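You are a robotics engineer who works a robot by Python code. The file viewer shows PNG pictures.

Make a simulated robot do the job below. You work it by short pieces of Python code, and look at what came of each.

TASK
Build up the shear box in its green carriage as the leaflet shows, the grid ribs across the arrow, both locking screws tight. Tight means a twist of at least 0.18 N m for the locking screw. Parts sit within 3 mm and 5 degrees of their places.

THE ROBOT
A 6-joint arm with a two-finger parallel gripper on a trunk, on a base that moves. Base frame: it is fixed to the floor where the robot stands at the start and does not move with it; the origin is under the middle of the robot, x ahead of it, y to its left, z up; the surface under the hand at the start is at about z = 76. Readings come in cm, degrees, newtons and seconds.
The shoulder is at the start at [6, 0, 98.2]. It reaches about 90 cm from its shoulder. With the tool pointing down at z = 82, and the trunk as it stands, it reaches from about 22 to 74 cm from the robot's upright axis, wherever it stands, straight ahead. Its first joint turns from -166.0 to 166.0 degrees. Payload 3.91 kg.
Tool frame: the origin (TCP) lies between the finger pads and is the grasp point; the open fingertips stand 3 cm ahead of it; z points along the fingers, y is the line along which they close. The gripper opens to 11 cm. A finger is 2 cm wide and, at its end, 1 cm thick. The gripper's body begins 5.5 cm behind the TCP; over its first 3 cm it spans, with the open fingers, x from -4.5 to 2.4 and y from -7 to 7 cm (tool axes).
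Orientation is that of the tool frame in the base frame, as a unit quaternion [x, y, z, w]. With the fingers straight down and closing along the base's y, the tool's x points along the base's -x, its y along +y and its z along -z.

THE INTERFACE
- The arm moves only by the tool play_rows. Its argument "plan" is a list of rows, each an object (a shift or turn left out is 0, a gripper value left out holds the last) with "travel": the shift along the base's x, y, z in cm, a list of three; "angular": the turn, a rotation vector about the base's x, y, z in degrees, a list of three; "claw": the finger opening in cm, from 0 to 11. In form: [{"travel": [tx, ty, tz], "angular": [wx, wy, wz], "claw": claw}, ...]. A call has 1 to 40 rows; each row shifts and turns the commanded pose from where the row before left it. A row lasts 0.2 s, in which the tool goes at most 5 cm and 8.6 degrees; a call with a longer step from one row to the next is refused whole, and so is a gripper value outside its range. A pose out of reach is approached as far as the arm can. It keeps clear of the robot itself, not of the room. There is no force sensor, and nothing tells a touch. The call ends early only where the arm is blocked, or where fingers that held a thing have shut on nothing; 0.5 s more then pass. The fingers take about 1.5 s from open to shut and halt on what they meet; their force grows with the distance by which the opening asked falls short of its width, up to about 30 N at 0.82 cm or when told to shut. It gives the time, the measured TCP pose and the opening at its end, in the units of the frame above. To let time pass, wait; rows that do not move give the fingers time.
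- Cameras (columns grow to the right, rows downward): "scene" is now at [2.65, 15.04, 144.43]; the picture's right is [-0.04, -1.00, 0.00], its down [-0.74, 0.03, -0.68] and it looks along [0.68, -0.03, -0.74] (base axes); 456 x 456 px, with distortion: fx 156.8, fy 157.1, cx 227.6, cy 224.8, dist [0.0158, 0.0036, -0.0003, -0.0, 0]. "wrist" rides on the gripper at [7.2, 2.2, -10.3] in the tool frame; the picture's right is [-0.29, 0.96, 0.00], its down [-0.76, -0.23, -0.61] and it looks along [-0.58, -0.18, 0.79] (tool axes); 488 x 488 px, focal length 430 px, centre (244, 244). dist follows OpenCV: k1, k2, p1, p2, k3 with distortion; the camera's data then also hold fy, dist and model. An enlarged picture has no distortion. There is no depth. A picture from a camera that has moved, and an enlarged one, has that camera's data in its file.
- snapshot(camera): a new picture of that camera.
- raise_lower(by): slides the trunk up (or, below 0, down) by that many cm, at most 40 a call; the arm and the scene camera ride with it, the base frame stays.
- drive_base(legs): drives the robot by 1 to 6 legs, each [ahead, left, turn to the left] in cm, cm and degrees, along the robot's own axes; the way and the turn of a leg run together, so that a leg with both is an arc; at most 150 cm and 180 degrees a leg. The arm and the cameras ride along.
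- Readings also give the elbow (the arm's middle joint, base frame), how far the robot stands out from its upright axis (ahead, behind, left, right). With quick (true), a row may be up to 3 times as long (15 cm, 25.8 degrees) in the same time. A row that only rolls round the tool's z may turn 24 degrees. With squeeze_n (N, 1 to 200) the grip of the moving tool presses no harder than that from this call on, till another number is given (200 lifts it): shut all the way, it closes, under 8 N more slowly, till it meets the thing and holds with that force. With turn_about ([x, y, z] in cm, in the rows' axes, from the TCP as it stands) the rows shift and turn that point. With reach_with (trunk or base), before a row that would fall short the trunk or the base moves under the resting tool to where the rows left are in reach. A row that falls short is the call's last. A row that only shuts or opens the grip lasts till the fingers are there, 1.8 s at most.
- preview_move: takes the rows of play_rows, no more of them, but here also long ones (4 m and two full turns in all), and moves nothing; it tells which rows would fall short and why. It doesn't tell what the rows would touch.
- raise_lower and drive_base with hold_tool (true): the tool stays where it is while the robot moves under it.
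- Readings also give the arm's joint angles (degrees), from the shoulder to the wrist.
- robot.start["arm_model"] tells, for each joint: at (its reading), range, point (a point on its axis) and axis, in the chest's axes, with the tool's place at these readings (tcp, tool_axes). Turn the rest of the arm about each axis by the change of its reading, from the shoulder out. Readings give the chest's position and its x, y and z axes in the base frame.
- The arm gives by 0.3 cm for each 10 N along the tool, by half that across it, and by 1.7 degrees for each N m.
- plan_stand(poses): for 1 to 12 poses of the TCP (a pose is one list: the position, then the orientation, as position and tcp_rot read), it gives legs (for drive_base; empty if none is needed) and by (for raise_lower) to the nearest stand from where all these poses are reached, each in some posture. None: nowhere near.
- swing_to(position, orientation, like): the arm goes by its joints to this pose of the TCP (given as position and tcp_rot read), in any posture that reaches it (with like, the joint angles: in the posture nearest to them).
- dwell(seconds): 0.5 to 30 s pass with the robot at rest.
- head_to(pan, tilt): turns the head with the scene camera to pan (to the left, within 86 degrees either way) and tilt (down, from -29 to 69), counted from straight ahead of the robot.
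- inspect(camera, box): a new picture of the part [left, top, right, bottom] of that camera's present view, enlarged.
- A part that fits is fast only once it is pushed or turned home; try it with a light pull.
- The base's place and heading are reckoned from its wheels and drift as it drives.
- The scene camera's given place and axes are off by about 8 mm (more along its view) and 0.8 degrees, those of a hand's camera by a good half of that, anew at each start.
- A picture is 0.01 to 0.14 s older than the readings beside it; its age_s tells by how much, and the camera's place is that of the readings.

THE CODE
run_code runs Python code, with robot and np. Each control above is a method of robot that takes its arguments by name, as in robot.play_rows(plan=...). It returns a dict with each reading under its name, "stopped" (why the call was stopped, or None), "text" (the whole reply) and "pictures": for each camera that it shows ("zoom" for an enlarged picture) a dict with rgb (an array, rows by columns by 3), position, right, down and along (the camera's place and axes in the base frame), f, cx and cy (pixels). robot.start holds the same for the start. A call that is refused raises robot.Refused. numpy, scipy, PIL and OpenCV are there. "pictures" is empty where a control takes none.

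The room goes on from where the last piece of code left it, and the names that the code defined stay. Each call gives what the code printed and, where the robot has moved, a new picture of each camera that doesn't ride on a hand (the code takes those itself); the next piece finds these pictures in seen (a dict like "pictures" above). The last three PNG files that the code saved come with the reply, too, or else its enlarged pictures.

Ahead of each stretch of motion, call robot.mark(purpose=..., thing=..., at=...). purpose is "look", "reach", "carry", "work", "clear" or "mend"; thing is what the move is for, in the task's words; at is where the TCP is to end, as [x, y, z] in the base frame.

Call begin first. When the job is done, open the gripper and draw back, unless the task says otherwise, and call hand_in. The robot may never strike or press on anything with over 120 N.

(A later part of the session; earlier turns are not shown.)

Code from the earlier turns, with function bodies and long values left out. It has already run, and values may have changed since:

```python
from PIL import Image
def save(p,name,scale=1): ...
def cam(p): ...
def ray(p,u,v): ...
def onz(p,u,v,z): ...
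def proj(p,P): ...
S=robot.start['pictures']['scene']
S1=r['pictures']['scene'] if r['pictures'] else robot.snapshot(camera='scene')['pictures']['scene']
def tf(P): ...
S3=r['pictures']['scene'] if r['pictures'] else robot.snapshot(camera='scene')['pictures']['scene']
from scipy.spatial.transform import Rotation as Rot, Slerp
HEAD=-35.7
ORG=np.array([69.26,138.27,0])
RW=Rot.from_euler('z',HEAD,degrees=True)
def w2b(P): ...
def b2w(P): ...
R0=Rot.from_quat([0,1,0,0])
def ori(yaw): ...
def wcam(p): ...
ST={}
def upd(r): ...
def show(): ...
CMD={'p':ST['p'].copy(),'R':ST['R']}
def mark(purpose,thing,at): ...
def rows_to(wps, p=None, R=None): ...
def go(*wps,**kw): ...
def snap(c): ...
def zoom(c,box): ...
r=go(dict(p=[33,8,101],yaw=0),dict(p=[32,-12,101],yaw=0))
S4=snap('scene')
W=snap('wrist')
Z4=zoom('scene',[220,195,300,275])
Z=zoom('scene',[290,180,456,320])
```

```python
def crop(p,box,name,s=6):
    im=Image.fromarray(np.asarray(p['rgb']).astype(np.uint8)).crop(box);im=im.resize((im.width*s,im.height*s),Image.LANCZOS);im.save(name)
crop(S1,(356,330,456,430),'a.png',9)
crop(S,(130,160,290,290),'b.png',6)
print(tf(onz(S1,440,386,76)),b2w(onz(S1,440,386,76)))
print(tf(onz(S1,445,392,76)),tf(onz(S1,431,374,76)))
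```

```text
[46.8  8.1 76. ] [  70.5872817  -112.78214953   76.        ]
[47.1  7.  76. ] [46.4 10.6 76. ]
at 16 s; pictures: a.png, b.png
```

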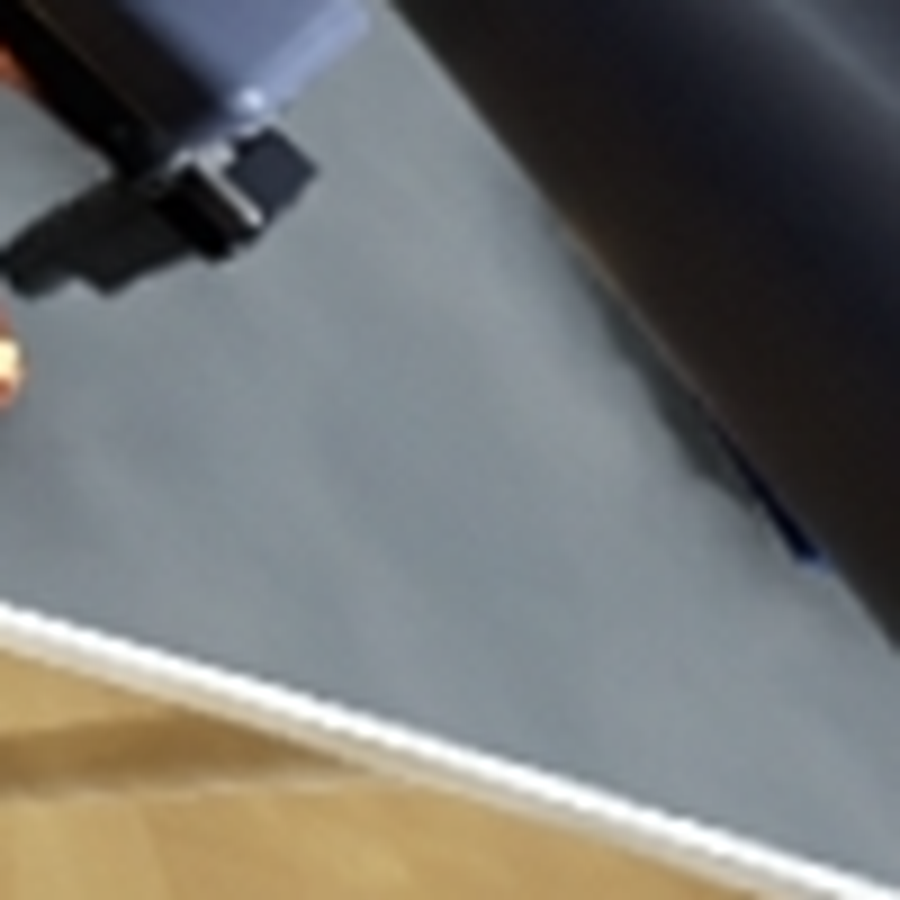

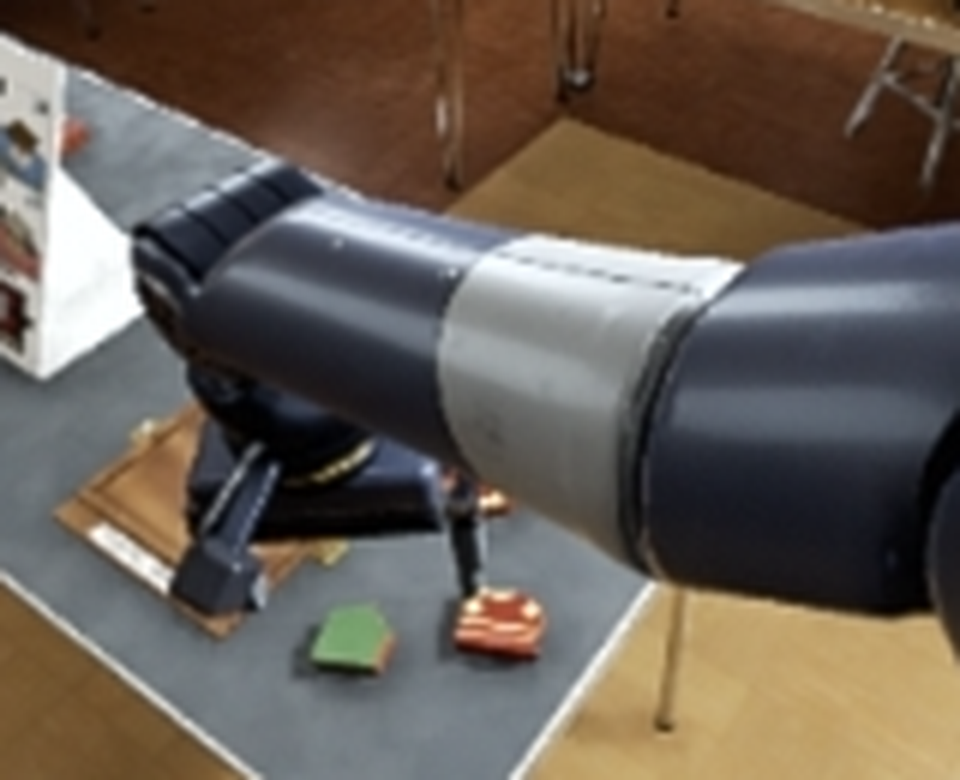

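```python
LOG=[]
def wz(box=None,name=None,s=2):
    r=robot.snapshot(camera='wrist') if box is None else robot.inspect(camera='wrist',box=[int(round(b)) for b in box])
    p=wcam(r['pictures']['wrist' if box is None else 'zoom']); p['tp']=ST['p'].copy();p['tR']=ST['R'];p['J']=ST['r']['joint angles']
    if name: save(p,name,s)
    LOG.append(p); return p
Wr=wz([0,0,210,210])
print([np.round(onz(S4,*uv,76),1) for uv in [(185,274),(390,311),(213.5,195.5)]])
mark('reach','blue lower half',[32,-57,101])
r=robot.drive_base(legs=[[-0.5,-48,0]]);upd(r);show();print(r['robot x, y, heading'])
S5=snap('scene');save(S5,'a.png',2)
```

```text
[array([27.3, 40.4, 76. ]), array([ 27.4, -41.8,  76. ]), array([82.6, 40.4, 76. ])]
t 18.8 p [ 31.35 -60.06 101.04] yaw,ry,rx [-0.19 -0.03 -0.11] w 10.98 stopped None J [25.5, 0.6, 0.0, 107.2, 0.0, 72.2, -25.4]
[41.01, 99.74, -35.9]
at 19 s; pictures: scene, a.png
```

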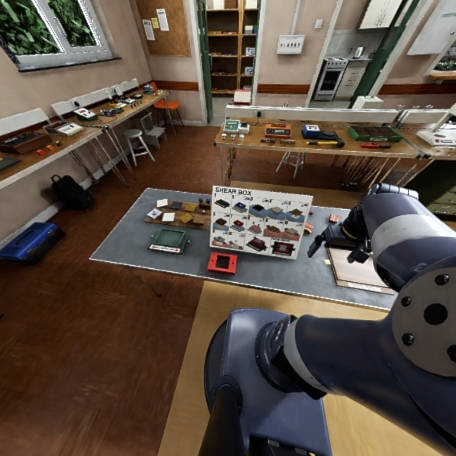

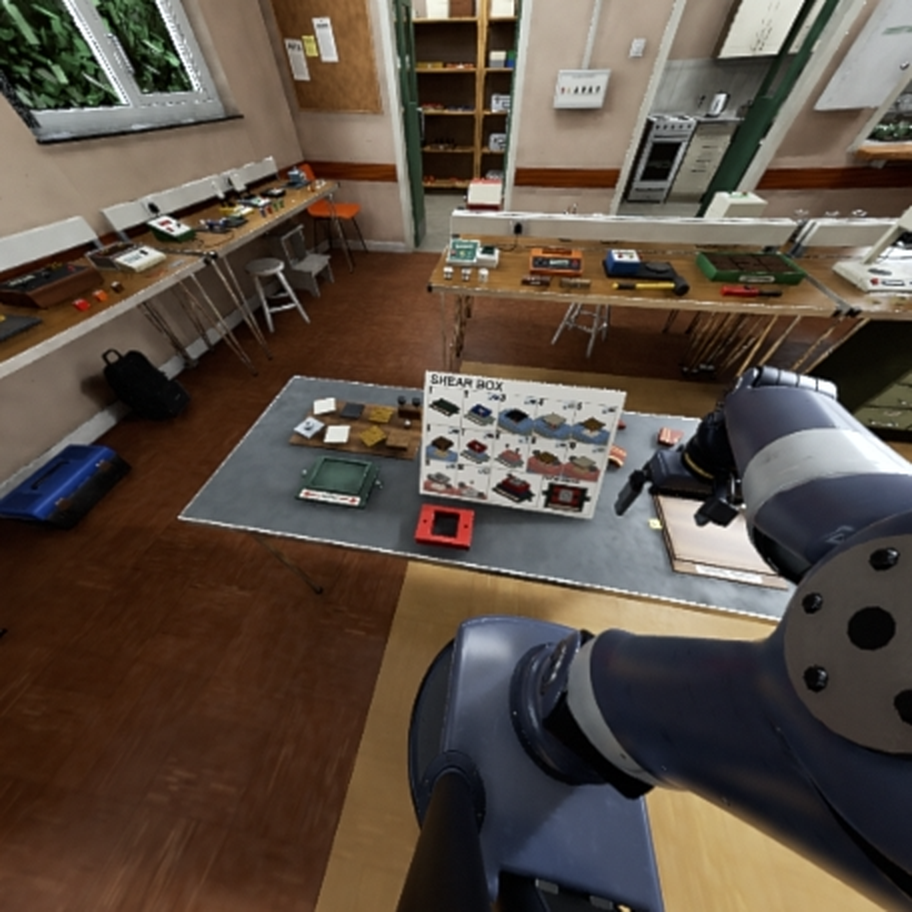

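```python
La=zoom('scene',[206,183,274,251]);save(La,'a.png',2.4)
Lb=zoom('scene',[246,192,314,260]);save(Lb,'b.png',2.4)
Z5=zoom('scene',[138,185,214,261]);save(Z5,'c.png',2)
```

```text
at 19 s; pictures: a.png, b.png, c.png
```

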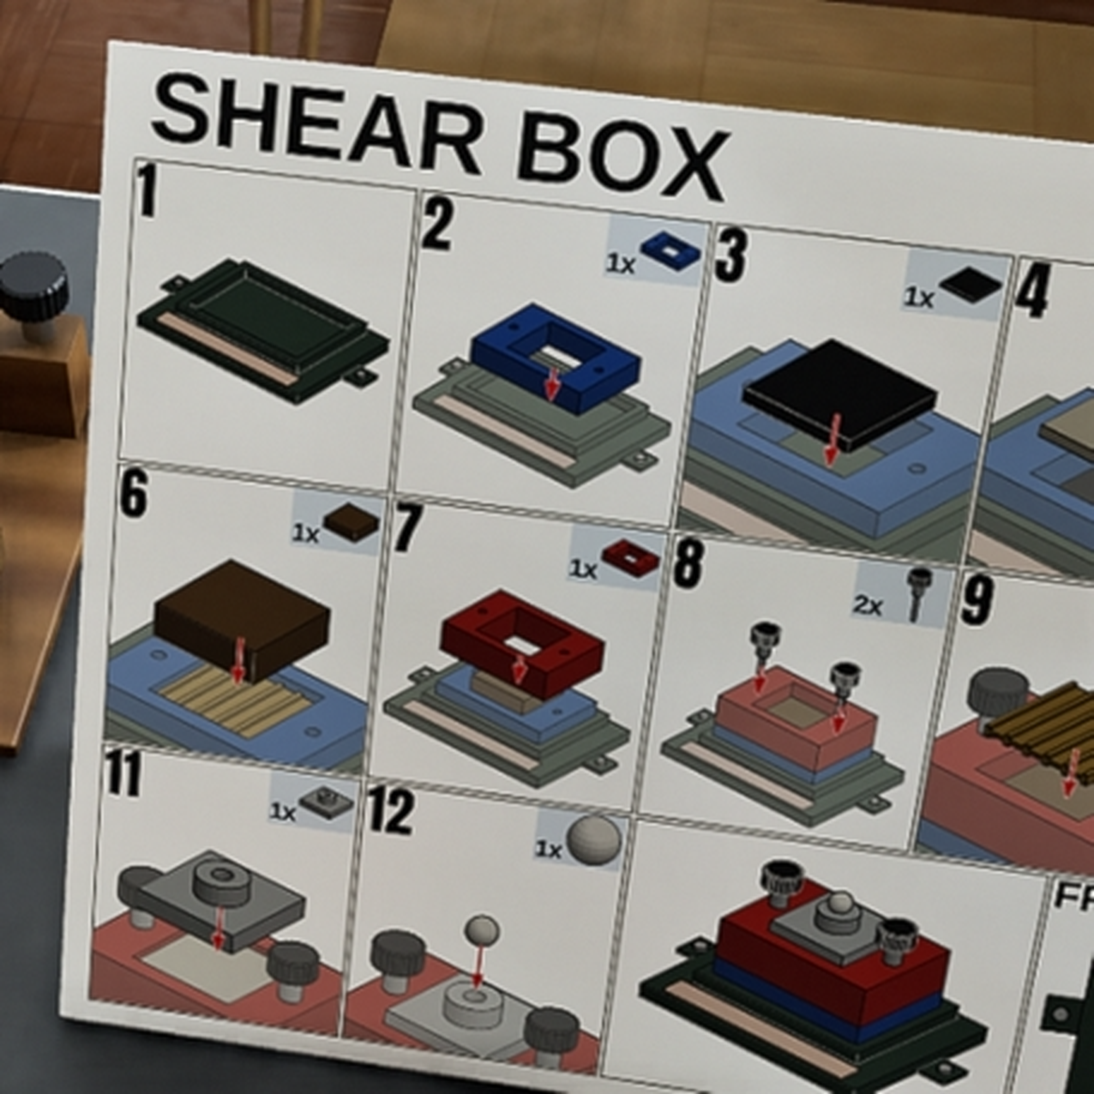

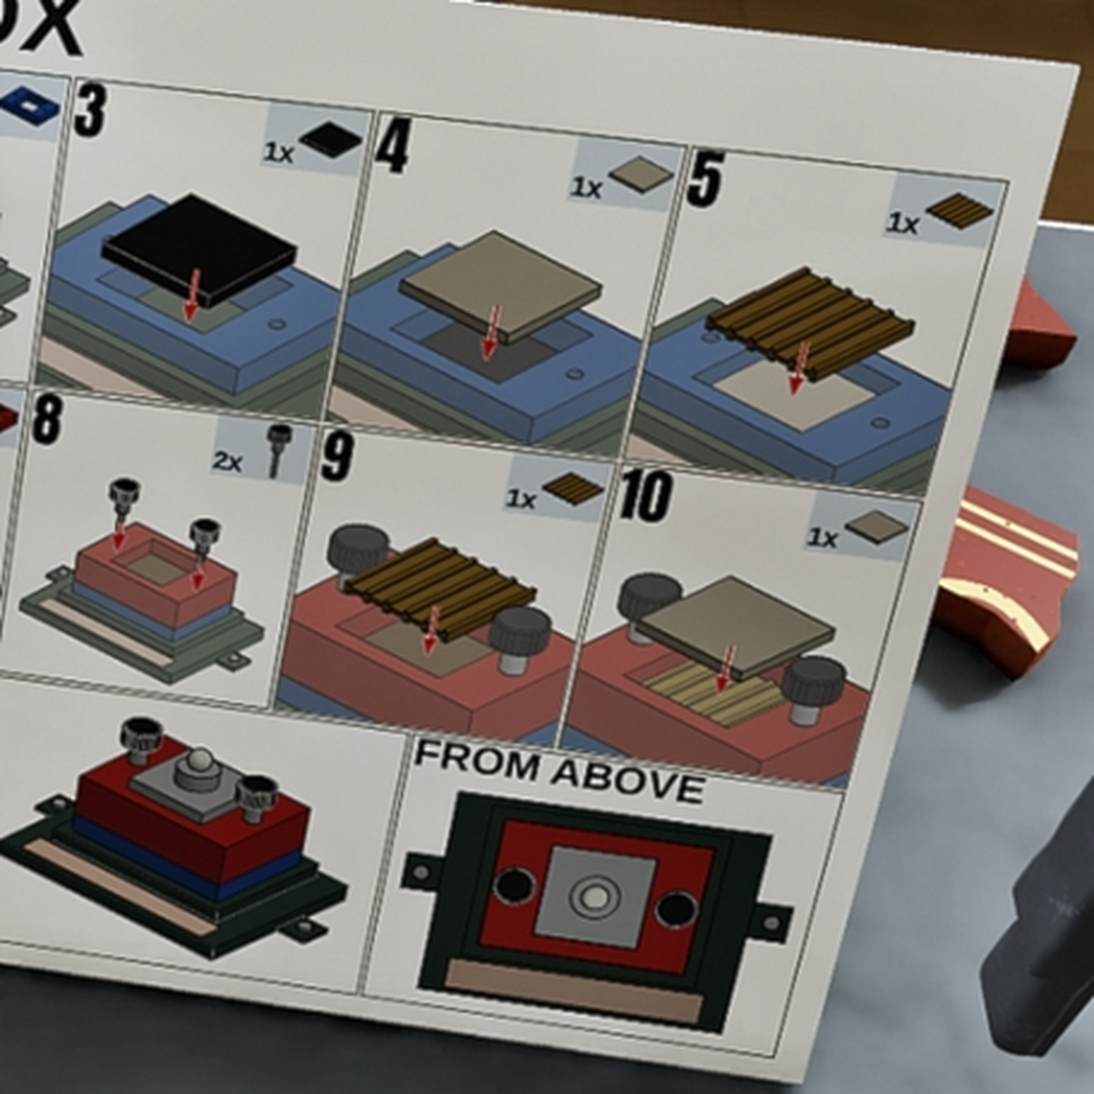

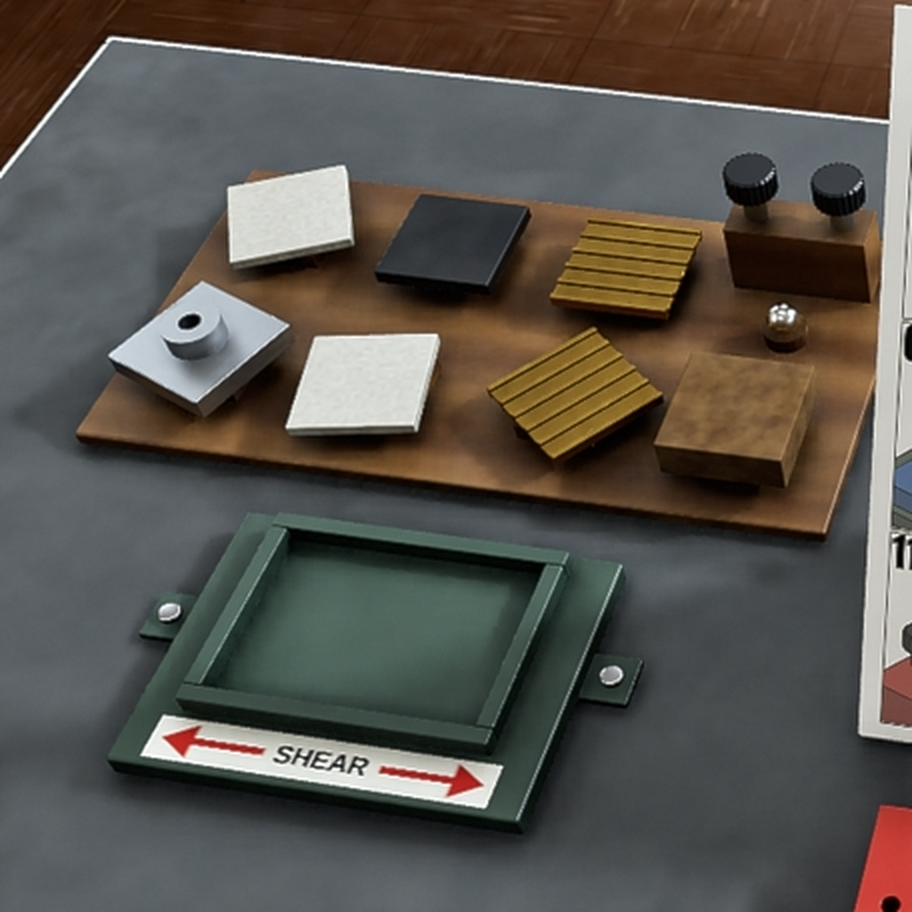

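```python
for z in (82,75,68): print(np.round(onz(S4,250,309,z),1),np.round(onz(S4,280,312,z),1))
print([np.round(onz(S5,*uv,76),1) for uv in [(89.5,259),(390,311),(147,188)]])
print(np.round(onz(S5,160,296,0),1),np.round(onz(S4,213.5,306,0),1))
q=(RW*ori(90)).as_quat()
print(robot.plan_stand(poses=[list(w2b([77,-106,80]))+list(q),list(w2b([77,-106,92]))+list(q)]))
```

```text
[16.9 11.1 82. ] [17.8  0.7 82. ]
[18.5 10.5 75. ] [19.5 -1.1 75. ]
[20.1  9.9 68. ] [21.3 -2.9 68. ]
[array([26.4, 39.5, 76. ]), array([ 26.6, -89.6,  76. ]), array([81.9, 40.2, 76. ])]
[32.2 33.5  0. ] [32.8 33.9  0. ]
{'stopped': None, 'text': 'legs: [[30.0, -30.0, 0.0]]\nby: 10.0', 'legs': [[30.0, -30.0, 0.0]], 'by': 10.0, 'pictures': {}}
at 19 s; pictures: scene
```

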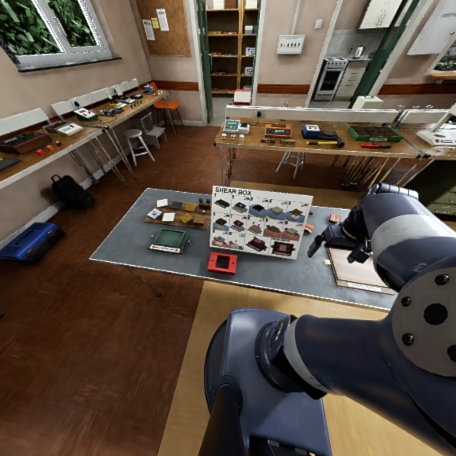

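```python
mark('reach','blue lower half',[35,-107,101])
r=robot.drive_base(legs=[[3.5,-47,0]]);upd(r);show();print(r['robot x, y, heading'],b2w(list(r['robot x, y, heading'][:2])+[0]))
CMD['p']=ST['p'].copy();CMD['R']=ST['R']
S6=snap('scene');save(S6,'a.png',2)
Z6=zoom('scene',[260,180,336,256]);save(Z6,'b.png',2)
```

```text
t 21.8 p [  34.93 -107.44  101.03] yaw,ry,rx [ 0.17 -0.04 -0.11] w 10.98 stopped None J [25.5, 0.6, 0.0, 107.2, 0.0, 72.2, -25.4]
[16.24, 59.27, -35.5] [  3.0430871  -95.09395365   0.        ]
at 22 s; pictures: scene, a.png, b.png
```

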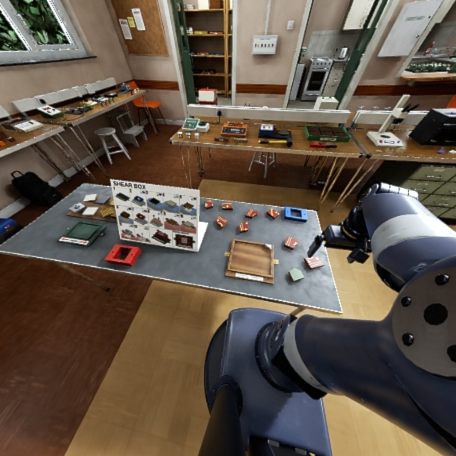

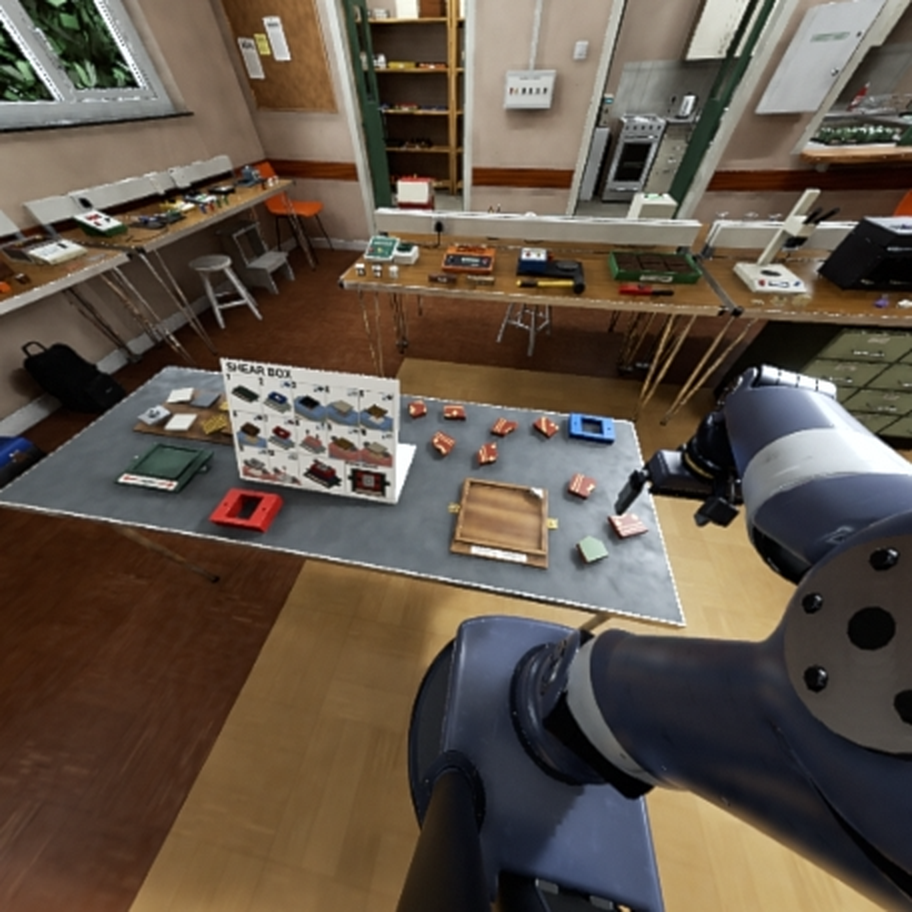

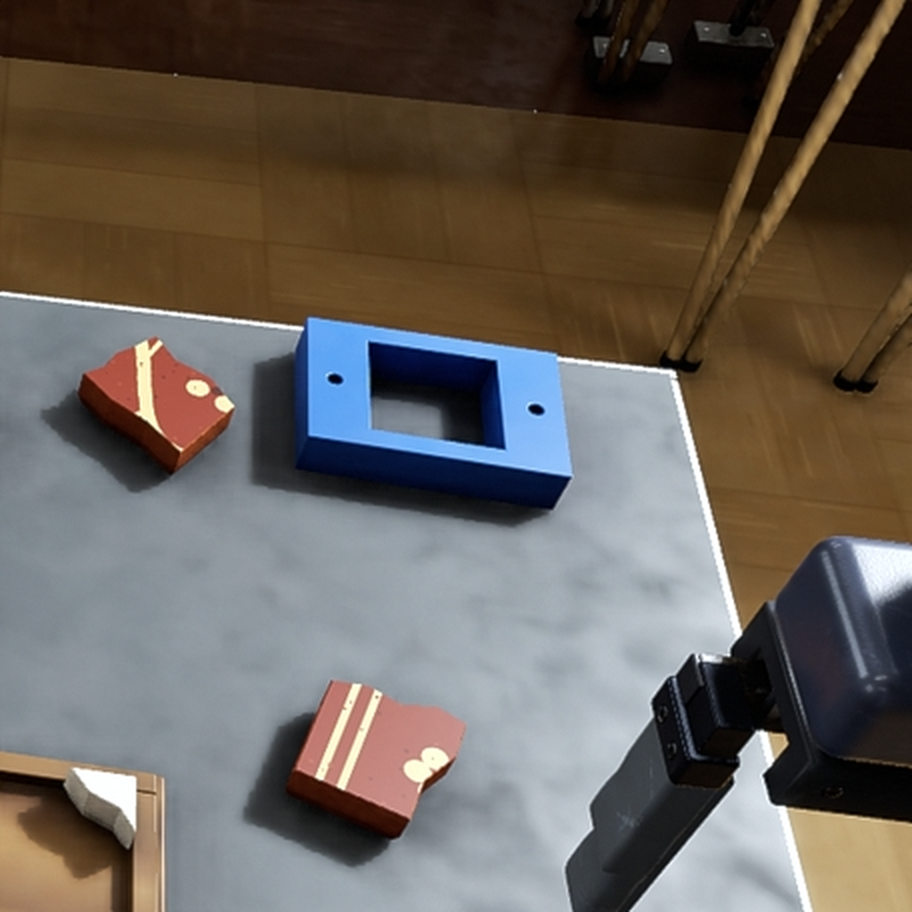

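```python
b=[onz(Z6,u/2,v/2,76) for u,v in [(296,467),(553,508)]];print(np.round(b,2))
for z in (78,78.3,78.6):
    t=np.array([onz(Z6,u/2,v/2,z) for u,v in [(308,435),(571,476),(556,353),(308,317)]]);print(z,np.round(t[:,:2],2).tolist(),t.mean(0))
for yaw in (90,-90):
    rows,_,_=rows_to([dict(p=[73.5,-107,88],yaw=yaw,v=100,w=200),dict(p=[74.5,-107,79.5],v=100)])
    print(robot.preview_move(plan=rows)['text'])
save(Wr,'a.png',2)
```

```text
[[  72.05 -100.3    76.  ]
 [  71.51 -112.25   76.  ]]
78 [[72.31, -100.34], [71.79, -112.37], [80.24, -112.83], [80.73, -100.8]] [  76.2686909  -106.58455672   78.        ]
78.3 [[72.01, -100.24], [71.49, -112.22], [79.9, -112.67], [80.38, -100.7]] [  75.9470187  -106.45717633   78.3       ]
78.6 [[71.71, -100.14], [71.19, -112.06], [79.56, -112.52], [80.04, -100.6]] [  75.6253465  -106.32979594   78.6       ]
every row is in reach
every row is in reach
at 22 s; pictures: scene, a.png
```

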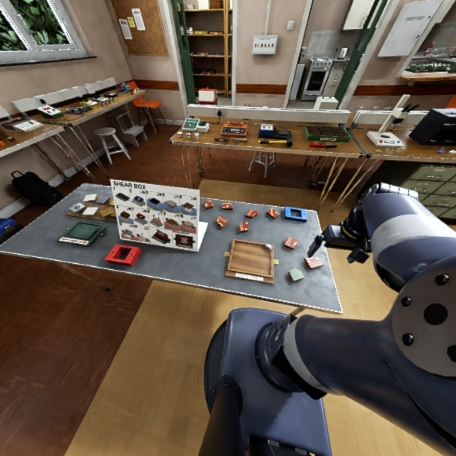

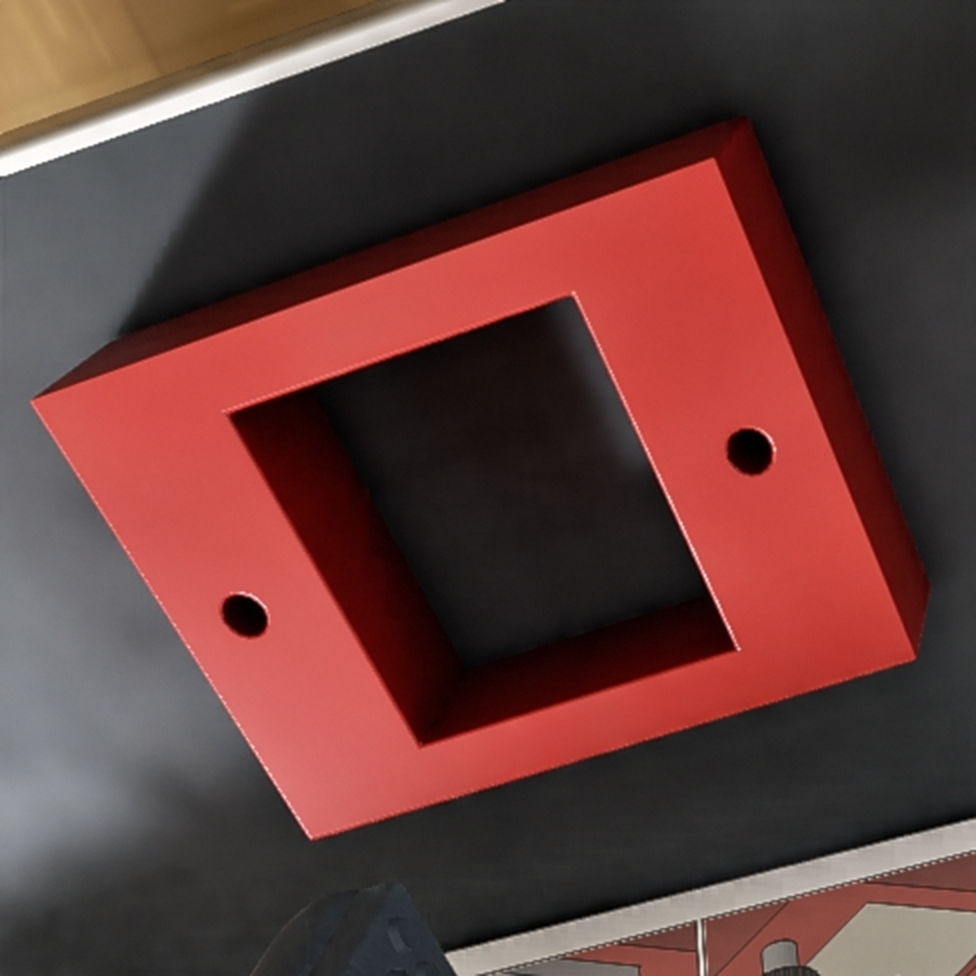

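```python
rows,_,_=rows_to([dict(p=[76.3,-106.5,87],yaw=87.3,v=100,w=200),dict(p=[76.5,-106.5,79.5],v=100)])
t=robot.preview_move(plan=rows)['text'];print(t)
if t.startswith('every'):
    mark('reach','blue lower half',[75.9,-106.5,80])
    go(dict(p=[68,-106.6,92],yaw=62))
    B1=wz(None,'a.png')
    go(dict(p=[75.7,-106.5,85],yaw=87.3,v=3))
    B2=wz(None,'b.png')
```

```text
every row is in reach
t 24.8 p [  68.18 -106.77   91.93] yaw,ry,rx [6.205e+01 2.500e-01 6.000e-02] w 10.98 stopped None J [11.2, 53.9, 0.0, 47.4, 0.1, 78.9, -73.1]
t 26.1 p [  75.86 -106.47   85.15] yaw,ry,rx [87.24  0.15  0.21] w 10.98 stopped None J [9.8, 74.2, 0.0, 19.6, 0.2, 86.4, -96.9]
at 26 s; pictures: scene, a.png, b.png
```

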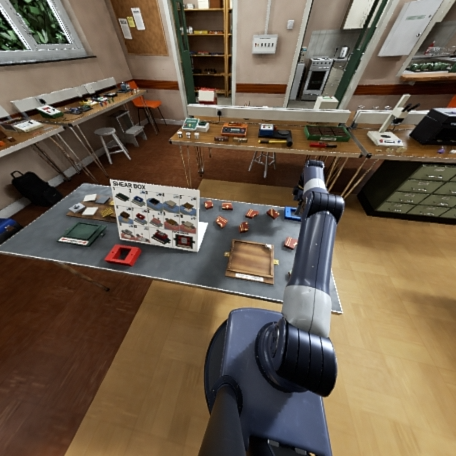

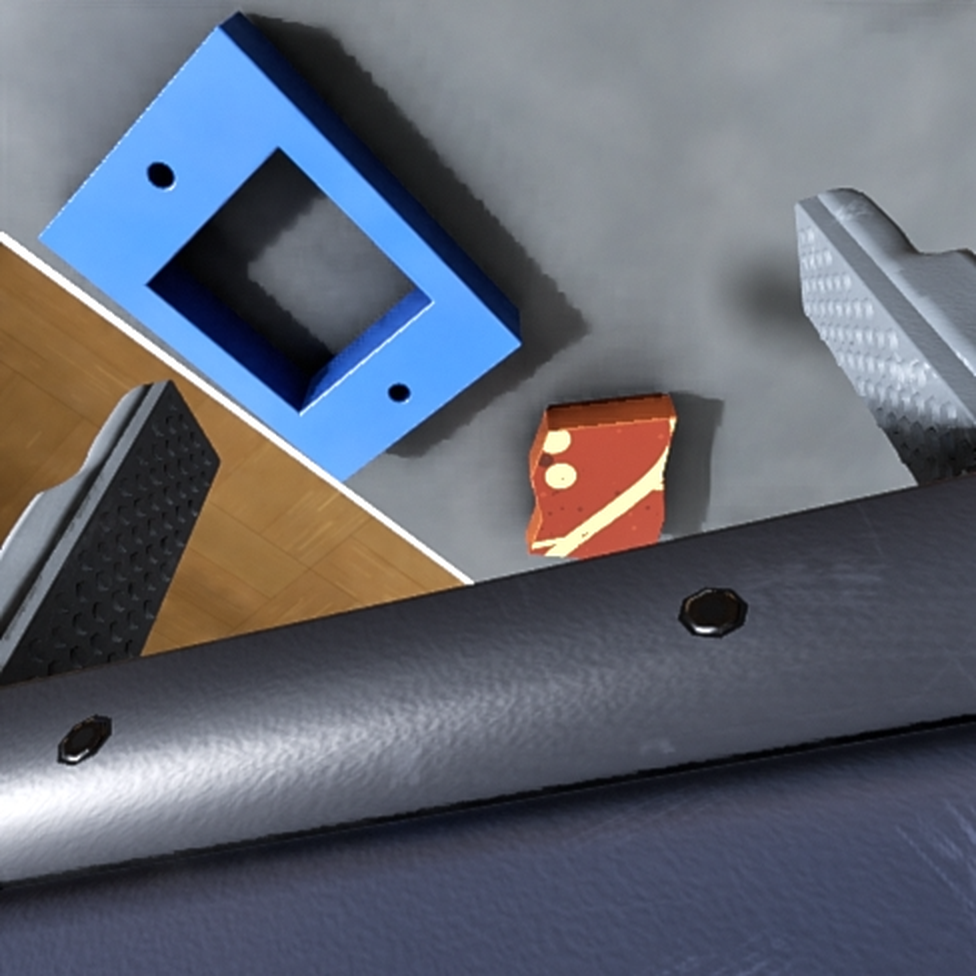

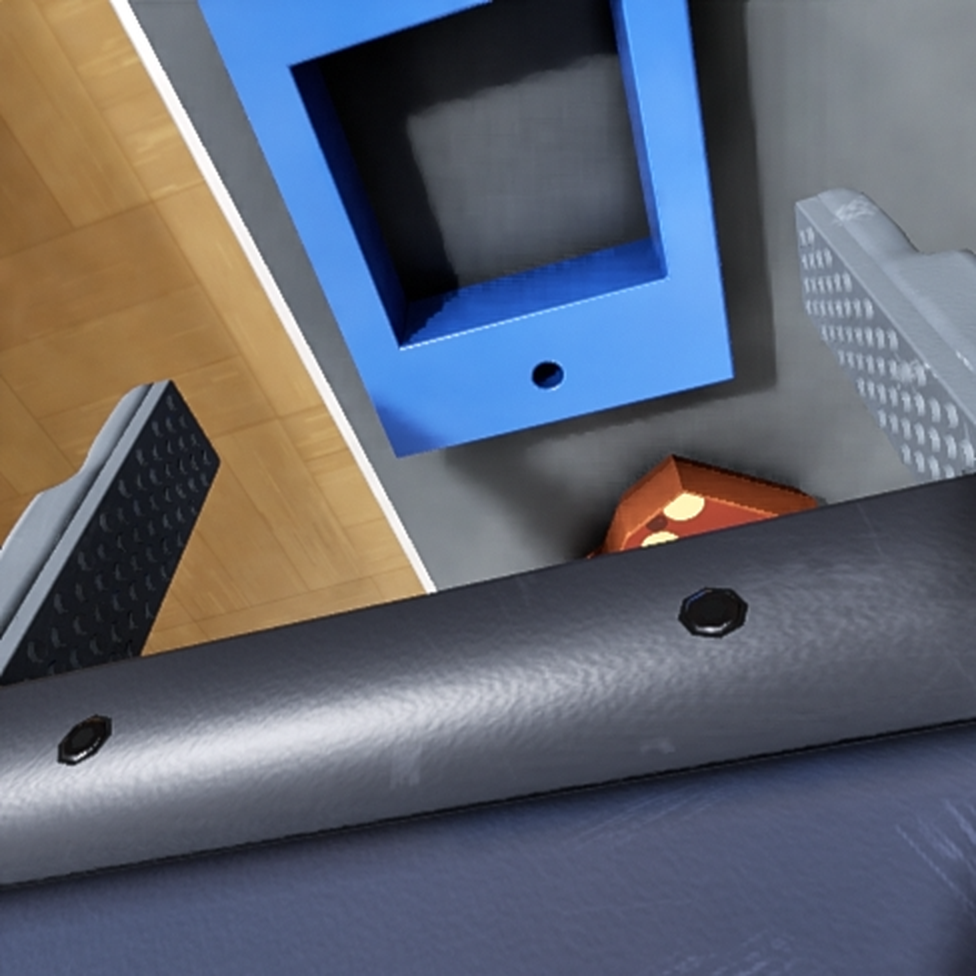

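```python
np.set_printoptions(suppress=True,precision=3,linewidth=150)
def tri(obs):
    A=np.zeros((3,3));b=np.zeros(3);L=[]
    for p,u,v in obs:
        o,d=ray(p,u,v);M=np.eye(3)-np.outer(d,d);A+=M;b+=M@o;L.append((o,M))
    X=np.linalg.solve(A,b);return X,[round(float(np.linalg.norm(M@(X-o))),3) for o,M in L]
for a,b in [((146,285),(289,66)),((300,414),(399,349)),((433,302),(668,275)),((521,343),(734,377)),((343,482),(396,457)),((399,393),(548,375))]:
    print(tri([(B1,a[0]/2,a[1]/2),(B2,b[0]/2,b[1]/2)]),onz(B1,a[0]/2,a[1]/2,78.3),onz(B2,b[0]/2,b[1]/2,78.3))
F1=wz([0,170,170,340],'a.png');F2=wz([328,85,488,245],'b.png')
print(cam(F1))
for p in LOG:
    Ri=p['tR'].inv();print(Ri.apply(p['position']-p['tp']),Ri.apply(p['right']),Ri.apply(p['along']))
```

```text
(array([  77.955, -111.631,   77.699]), [0.09, 0.09]) [  77.554 -111.729   78.3  ] [  77.826 -111.615   78.3  ]
(array([  78.32 , -105.5  ,   77.817]), [0.104, 0.104]) [  77.94  -105.723   78.3  ] [  78.242 -105.626   78.3  ]
(array([  72.161, -105.13 ,   77.8  ]), [0.068, 0.068]) [  71.937 -105.338   78.3  ] [  72.218 -105.304   78.3  ]
(array([  71.24 , -102.165,   77.821]), [0.111, 0.111]) [  71.013 -102.466   78.3  ] [  71.338 -102.361   78.3  ]
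(array([  79.668, -102.595,   77.609]), [0.094, 0.094]) [  79.118 -102.944   78.3  ] [  79.485 -102.934   78.3  ]
(array([  75.317, -103.721,   77.887]), [0.096, 0.096]) [  75.042 -103.952   78.3  ] [  75.317 -103.859   78.3  ]
{'position': array([  73.325, -113.661,   95.39 ]), 'right': array([-0.941,  0.338,  0.004]), 'down': array([0.271, 0.745, 0.61 ]), 'along': array([ 0.203,  0.575, -0.793]), 'f': 1234.5, 'cx': 700.4, 'cy': 212.4, 'age_s': 0.025, 'tp': array([  75.864, -106.467,   85.15 ]), 'tR': Rotation.from_matrix(array([[-0.048, -0.999, -0.003],
                            [-0.999,  0.048,  0.004],
                            [-0.004,  0.003, -1.   ]])), 'J': [9.8, 74.2, 0.0, 19.6, 0.2, 86.4, -96.9]}
[  7.322   2.121 -10.221] [-0.288  0.958 -0.   ] [-0.584 -0.175  0.793]
[  7.286   2.142 -10.343] [-0.291  0.957 -0.001] [-0.582 -0.176  0.794]
[  7.271   2.218 -10.26 ] [-0.293  0.956 -0.001] [-0.581 -0.177  0.794]
[  7.271   2.218 -10.26 ] [-0.293  0.956 -0.001] [-0.581 -0.177  0.794]
[  7.271   2.218 -10.26 ] [-0.293  0.956 -0.001] [-0.581 -0.177  0.794]
at 26 s; pictures: a.png, b.png
```

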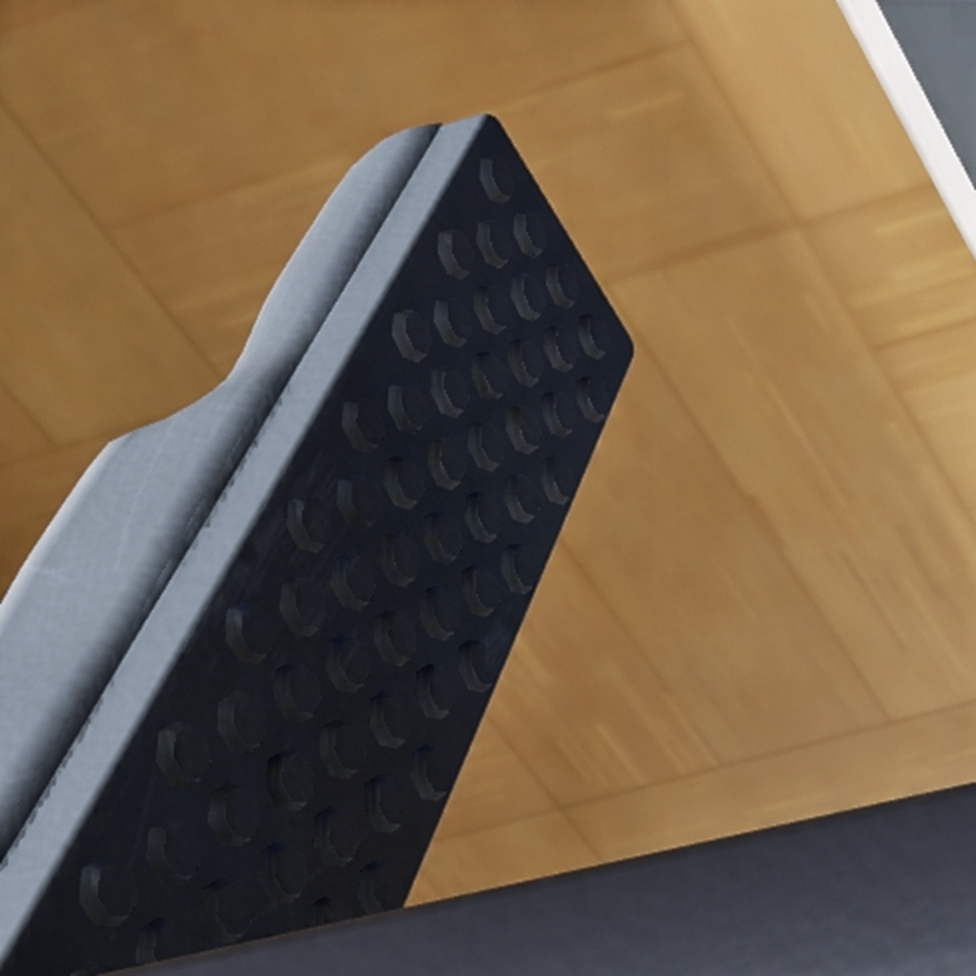

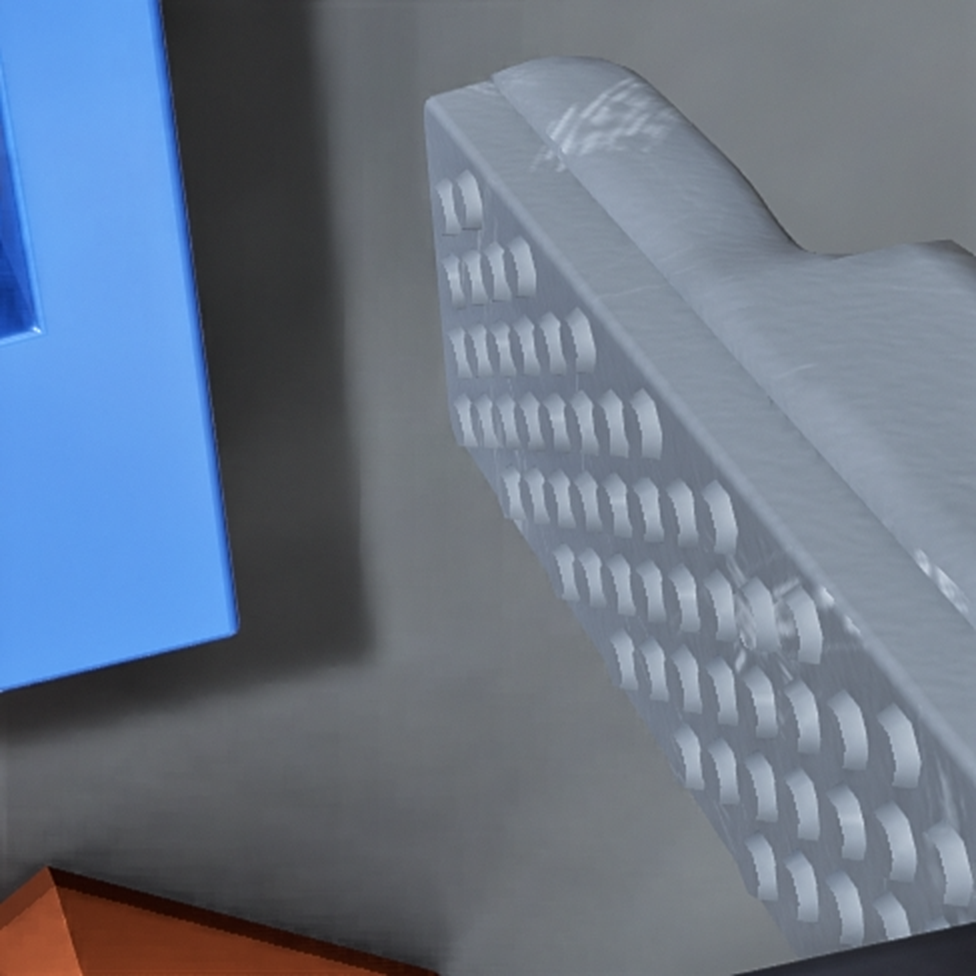

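```python
from scipy.optimize import least_squares
from scipy.ndimage import map_coordinates, gaussian_filter
from PIL import ImageDraw
r=robot.snapshot(camera='wrist');print(r.keys(),r['text'])
r_=np.array([-0.2901,0.957,0]);a_=np.array([-0.5822,-0.1765,0.7936]);r_/=np.linalg.norm(r_);a_-=r_*(a_@r_);a_/=np.linalg.norm(a_)
RC0=Rot.from_matrix(np.stack([r_,np.cross(a_,r_),a_],1)); TC0=np.array([7.24,2.19,-10.28])
CAL={'R':RC0,'t':TC0.copy()}
def pc(p,Xc): return np.stack([p['cx']+p['f']*Xc[...,0]/Xc[...,2],p['cy']+p['f']*Xc[...,1]/Xc[...,2]],-1)
def pt(p,X,R=None,t=None):
    R=CAL['R'] if R is None else R; t=CAL['t'] if t is None else t
    return pc(p,R.inv().apply(np.asarray(X,float)-t))
def edge_pts(p,a,b,rad,step=4,thr=3.0,trim=0.06):
    if 'sm' not in p: p['sm']=gaussian_filter(np.sqrt(np.asarray(p['rgb'],float)*255+200),(0.7,0.7,0))
    im=p['sm'];a=np.array(a,float);b=np.array(b,float);L=np.linalg.norm(b-a)
    if L<3: return np.zeros((0,2))
    t=(b-a)/L;nn=np.array([-t[1],t[0]]);ss=np.arange(trim*L,L*(1-trim),step);o=np.arange(-rad-1,rad+1.01,0.25)
    out=[]
    for s in ss:
        c=a+t*s
        if min(c)<3 or c[0]>im.shape[1]-3 or c[1]>im.shape[0]-3: continue
        P=c+o[:,None,None]*nn+np.arange(-2,2.1,1)[None,:,None]*t-0.5
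        pr=np.stack([map_coordinates(im[...,k],[P[...,1],P[...,0]],order=1,mode='nearest').mean(1) for k in range(3)],1)
        g=np.linalg.norm(pr[6:]-pr[:-6],axis=1)/1.5;oo=o[3:-3]
        i=int(np.argmax(g))
        if g[i]<thr or i<1 or i>len(g)-2: continue
        den=g[i-1]-2*g[i]+g[i+1];d=0.5*(g[i-1]-g[i+1])/den if den<0 else 0
        out.append(c+nn*(oo[i]+0.25*d))
    return np.array(out).reshape(-1,2)
def ldist(P,a,b):
    t=(b-a)/np.linalg.norm(b-a);return (P-a)@np.array([-t[1],t[0]])
def fit(fun,x0,rads=(12,5,2.5),prior=None,verbose=True,step=4):
    # fun(x) -> list of (picture, a, b) projected segments
    x=np.array(x0,float)
    for rad in rads:
        E=[edge_pts(p,a,b,rad,step) for p,a,b in fun(x)]
        def res(y):
            rr=[ldist(P,a,b) for P,(p,a,b) in zip(E,fun(y))]
            rr=np.concatenate(rr);s=max(0.5,rad/5);rr=np.sign(rr)*s*np.sqrt(np.log1p((rr/s)**2))
            return np.concatenate([rr,prior(y)]) if prior else rr
        so=least_squares(res,x,x_scale='jac');x=so.x
    if verbose:
        print('segs',[(len(P),round(float(np.median(ldist(P,a,b))),1)) if len(P) else 0 for P,(p,a,b) in zip(E,fun(x))])
    fit.E=E;fit.so=so
    return x
def overlay(p,segs,name,s=2,E=None,extra=None):
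    im=Image.fromarray(np.asarray(p['rgb']).astype(np.uint8));im=im.resize((im.width*s,im.height*s),Image.LANCZOS);d=ImageDraw.Draw(im)
    for i,(q,a,b) in enumerate(segs):
        if q is p:
            d.line([tuple(a*s),tuple(b*s)],fill=(255,255,0),width=1)
            if E is not None:
                for P in E[i]: d.ellipse([P[0]*s-1,P[1]*s-1,P[0]*s+1,P[1]*s+1],fill=(255,0,255))
    for q,a,b in (extra or []):
        if q is p: d.line([tuple(a*s),tuple(b*s)],fill=(0,255,255),width=1)
    im.save(name)
def cam(p): return {k:(np.round(v,4) if isinstance(v,np.ndarray) else v) for k,v in p.items() if k not in('rgb','sm','tR')}
def tray(p,u,v): return CAL['t'],CAL['R'].apply([(u-p['cx'])/p['f'],(v-p['cy'])/p['f'],1])
for p,uv,y in [(F1,(492,110),-5.49),(F1,(635,350),-5.49),(F1,(405,905),-5.49),(F1,(5,965),-5.49),(F2,(423,100),5.49),(F2,(452,432),5.49),(F2,(795,950),5.49),(F2,(970,730),5.49)]:
    o,d=tray(p,uv[0]/2,uv[1]/2);print(o+d*(y-o[1])/d[1])
```

```text
dict_keys(['stopped', 'text', 'taken', 'pictures']) taken
[ 1.417 -5.49   3.118]
[-0.488 -5.49   3.093]
[-0.512 -5.49  -1.739]
[ 1.395 -5.49  -3.674]
[1.302 5.49  3.344]
[-0.666  5.49   3.338]
[-0.634  5.49  -1.564]
[ 1.445  5.49  -3.008]
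at 26 s; pictures: none, as the robot has not moved
```

```python
def camx(x): return Rot.from_rotvec(np.radians(x[3:6]))*RC0, TC0+x[:3]
def fing(x,w=10.98,pl=None):
    R,t=camx(x);h=x[6];S=[]
    for p,sg in pl or((F1,-1),(F2,1)):
        y=sg*w/2
        for A,B in [([h,y,3],[-h,y,3]),([-h,y,3],[-h,y,-1.4]),([h,y,3],[h,y,-2.8])]:
            S.append((p,pt(p,A,R,t),pt(p,B,R,t)))
    return S
# initial from clicked points
def r0(x):
    R,t=camx(x);h=x[6]
    return np.concatenate([pt(F1,[h,-5.49,3],R,t)-[246,55],pt(F1,[-h,-5.49,3],R,t)-[317.5,175],pt(F2,[h,5.49,3],R,t)-[211.5,50],pt(F2,[-h,5.49,3],R,t)-[226,216],x[:6]/.5])
x=least_squares(r0,[0,0,0,0,0,0,1]).x;print(x)
xf=fit(fing,x,rads=(6,4,3),prior=lambda x:x[:6]/0.1);print(xf)
overlay(F1,fing(xf),'a.png',E=fit.E);overlay(F2,fing(xf),'b.png',E=fit.E)
```

```text
[-0.428  0.062 -0.174  0.117  0.057 -0.077  0.968]
segs [(31, -0.0), (59, -0.1), (86, 0.2), (37, -0.1), (46, -1.3), (82, 0.2)]
[-0.375  0.078 -0.156  0.13  -0.219  0.009  0.964]
at 26 s; pictures: a.png, b.png
```

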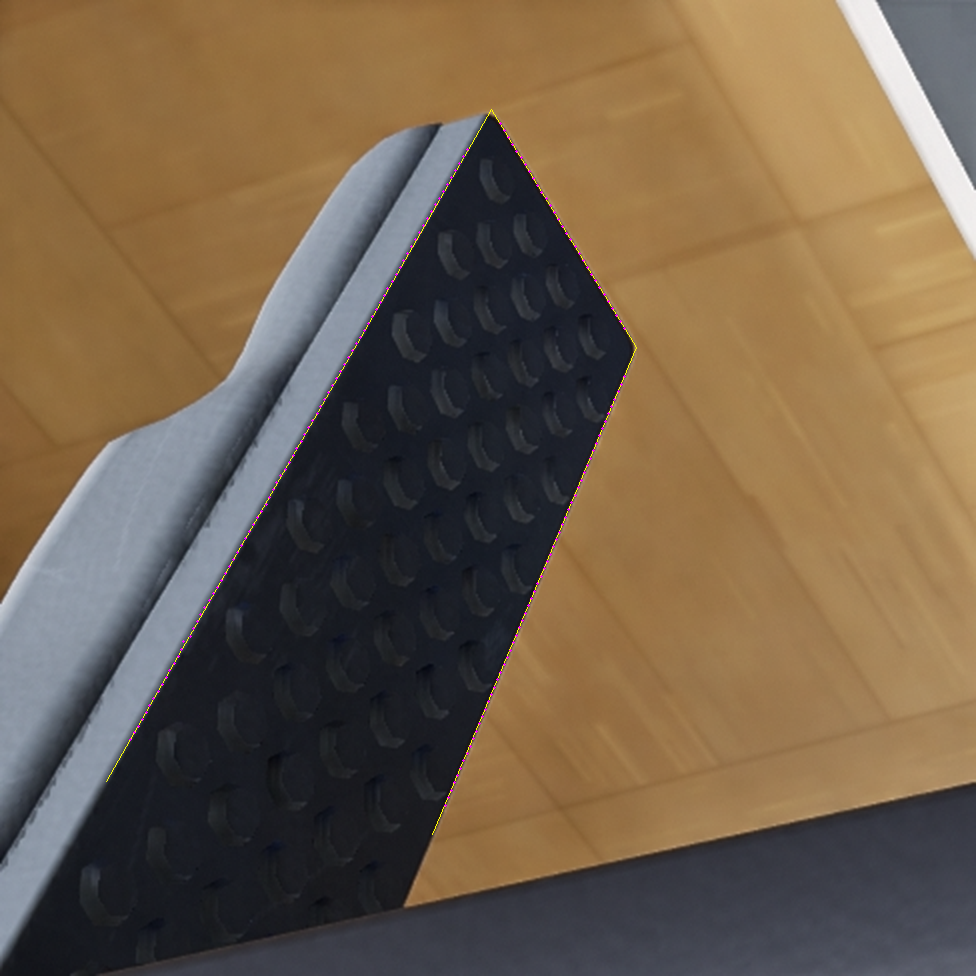

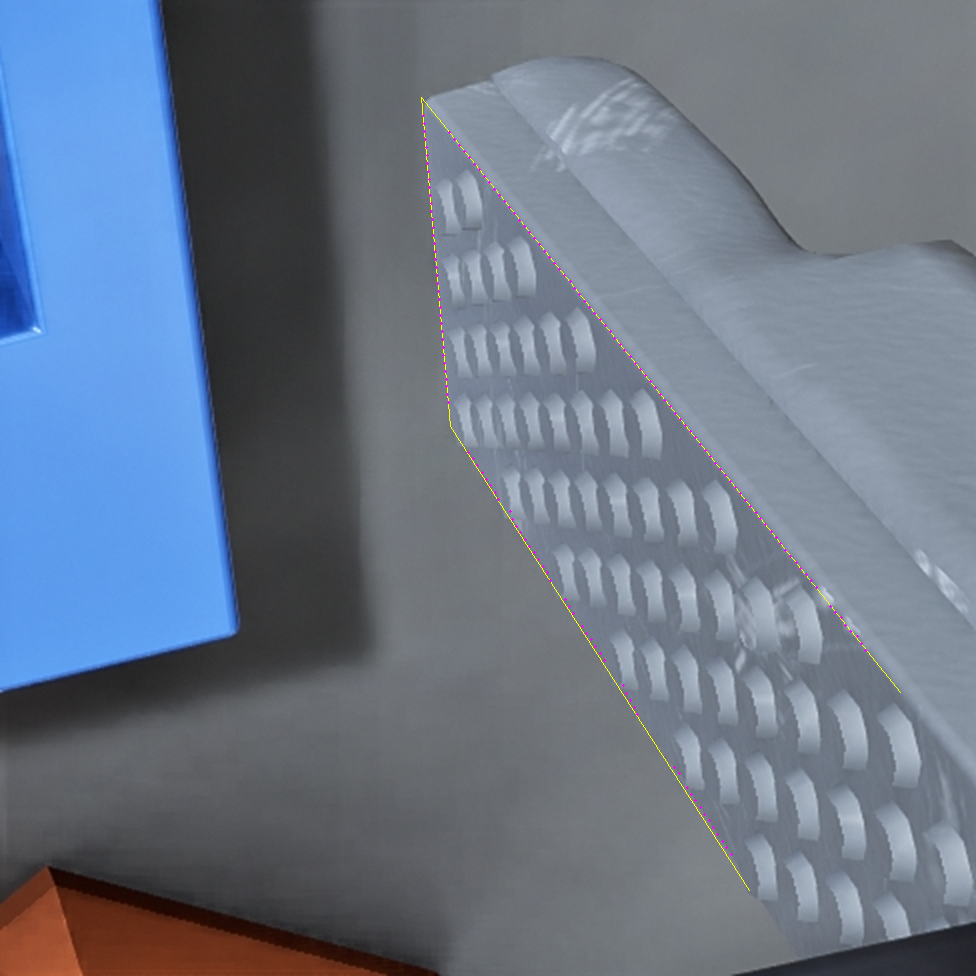

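```python
CAL['R'],CAL['t']=camx(xf)
def tpose(p):
    if 'TP' not in p:
        Rw=Rot.from_matrix(np.stack([p['right'],p['down'],p['along']],1))*RC0.inv()
        pos=p['position']-Rw.apply(TC0)
        p['TP']=(Rot.concatenate([Rw,p['tR']]).mean(),(pos+p['tp'])/2)
    return p['TP']
def pw(p,X):
    R,t=tpose(p);return pt(p,R.inv().apply(np.asarray(X,float)-t))
def wray(p,u,v):
    R,t=tpose(p);o,d=tray(p,u,v);return R.apply(o)+t,R.apply(d)
def wonz(p,u,v,z):
    o,d=wray(p,u,v);return o+d*(z-o[2])/d[2]
def rect(hx,hy,z): 
    c=np.array([[-hx,-hy,z],[hx,-hy,z],[hx,hy,z],[-hx,hy,z]],float)
    return [(c[i],c[(i+1)%4]) for i in range(4)]   # sides: -y,+x,+y,-x
def place(segs,c,yaw,tilt=(0,0)):
    R=Rot.from_euler('zyx',[yaw,tilt[0],tilt[1]],degrees=True);A=R.apply(np.array(segs).reshape(-1,3))+c
    return A.reshape(-1,2,3)
def pseg(p,A):
    U=pw(p,A.reshape(-1,3)).reshape(-1,2,2);return [(p,u[0],u[1]) for u in U]
def fblue(x):
    top=rect(x[4]/2,x[5]/2,0)+rect(x[6]/2,x[6]/2,0)
    return pseg(B1,place(top+[rect(x[4]/2,x[5]/2,-x[7])[3],rect(x[6]/2,x[6]/2,-x[7])[2]],x[:3],x[3]))+pseg(B2,place(top[1:]+rect(x[6]/2,x[6]/2,-x[7])[2:],x[:3],x[3]))
xb=fit(fblue,[75,-108,78,-3,8.4,12,6.15,2.3]);print(xb)
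overlay(B1,fblue(xb),'a.png',E=fit.E);overlay(B2,fblue(xb),'b.png',E=fit.E)
```

```text
segs [(31, -0.0), (37, 0.5), (26, -1.9), (50, 0.1), (22, 0.7), (23, -0.2), (20, -1.5), (25, 0.0), (46, 0.0), (16, -0.8), (58, 0.0), (39, 0.1), (42, -0.3), 0, (34, -0.2), (31, 1.7), (32, 0.2), (29, 2.4), (27, -0.1)]
[  75.048 -108.      78.3     -3.704    8.306   12.038    6.076    2.36 ]
at 26 s; pictures: a.png, b.png
```

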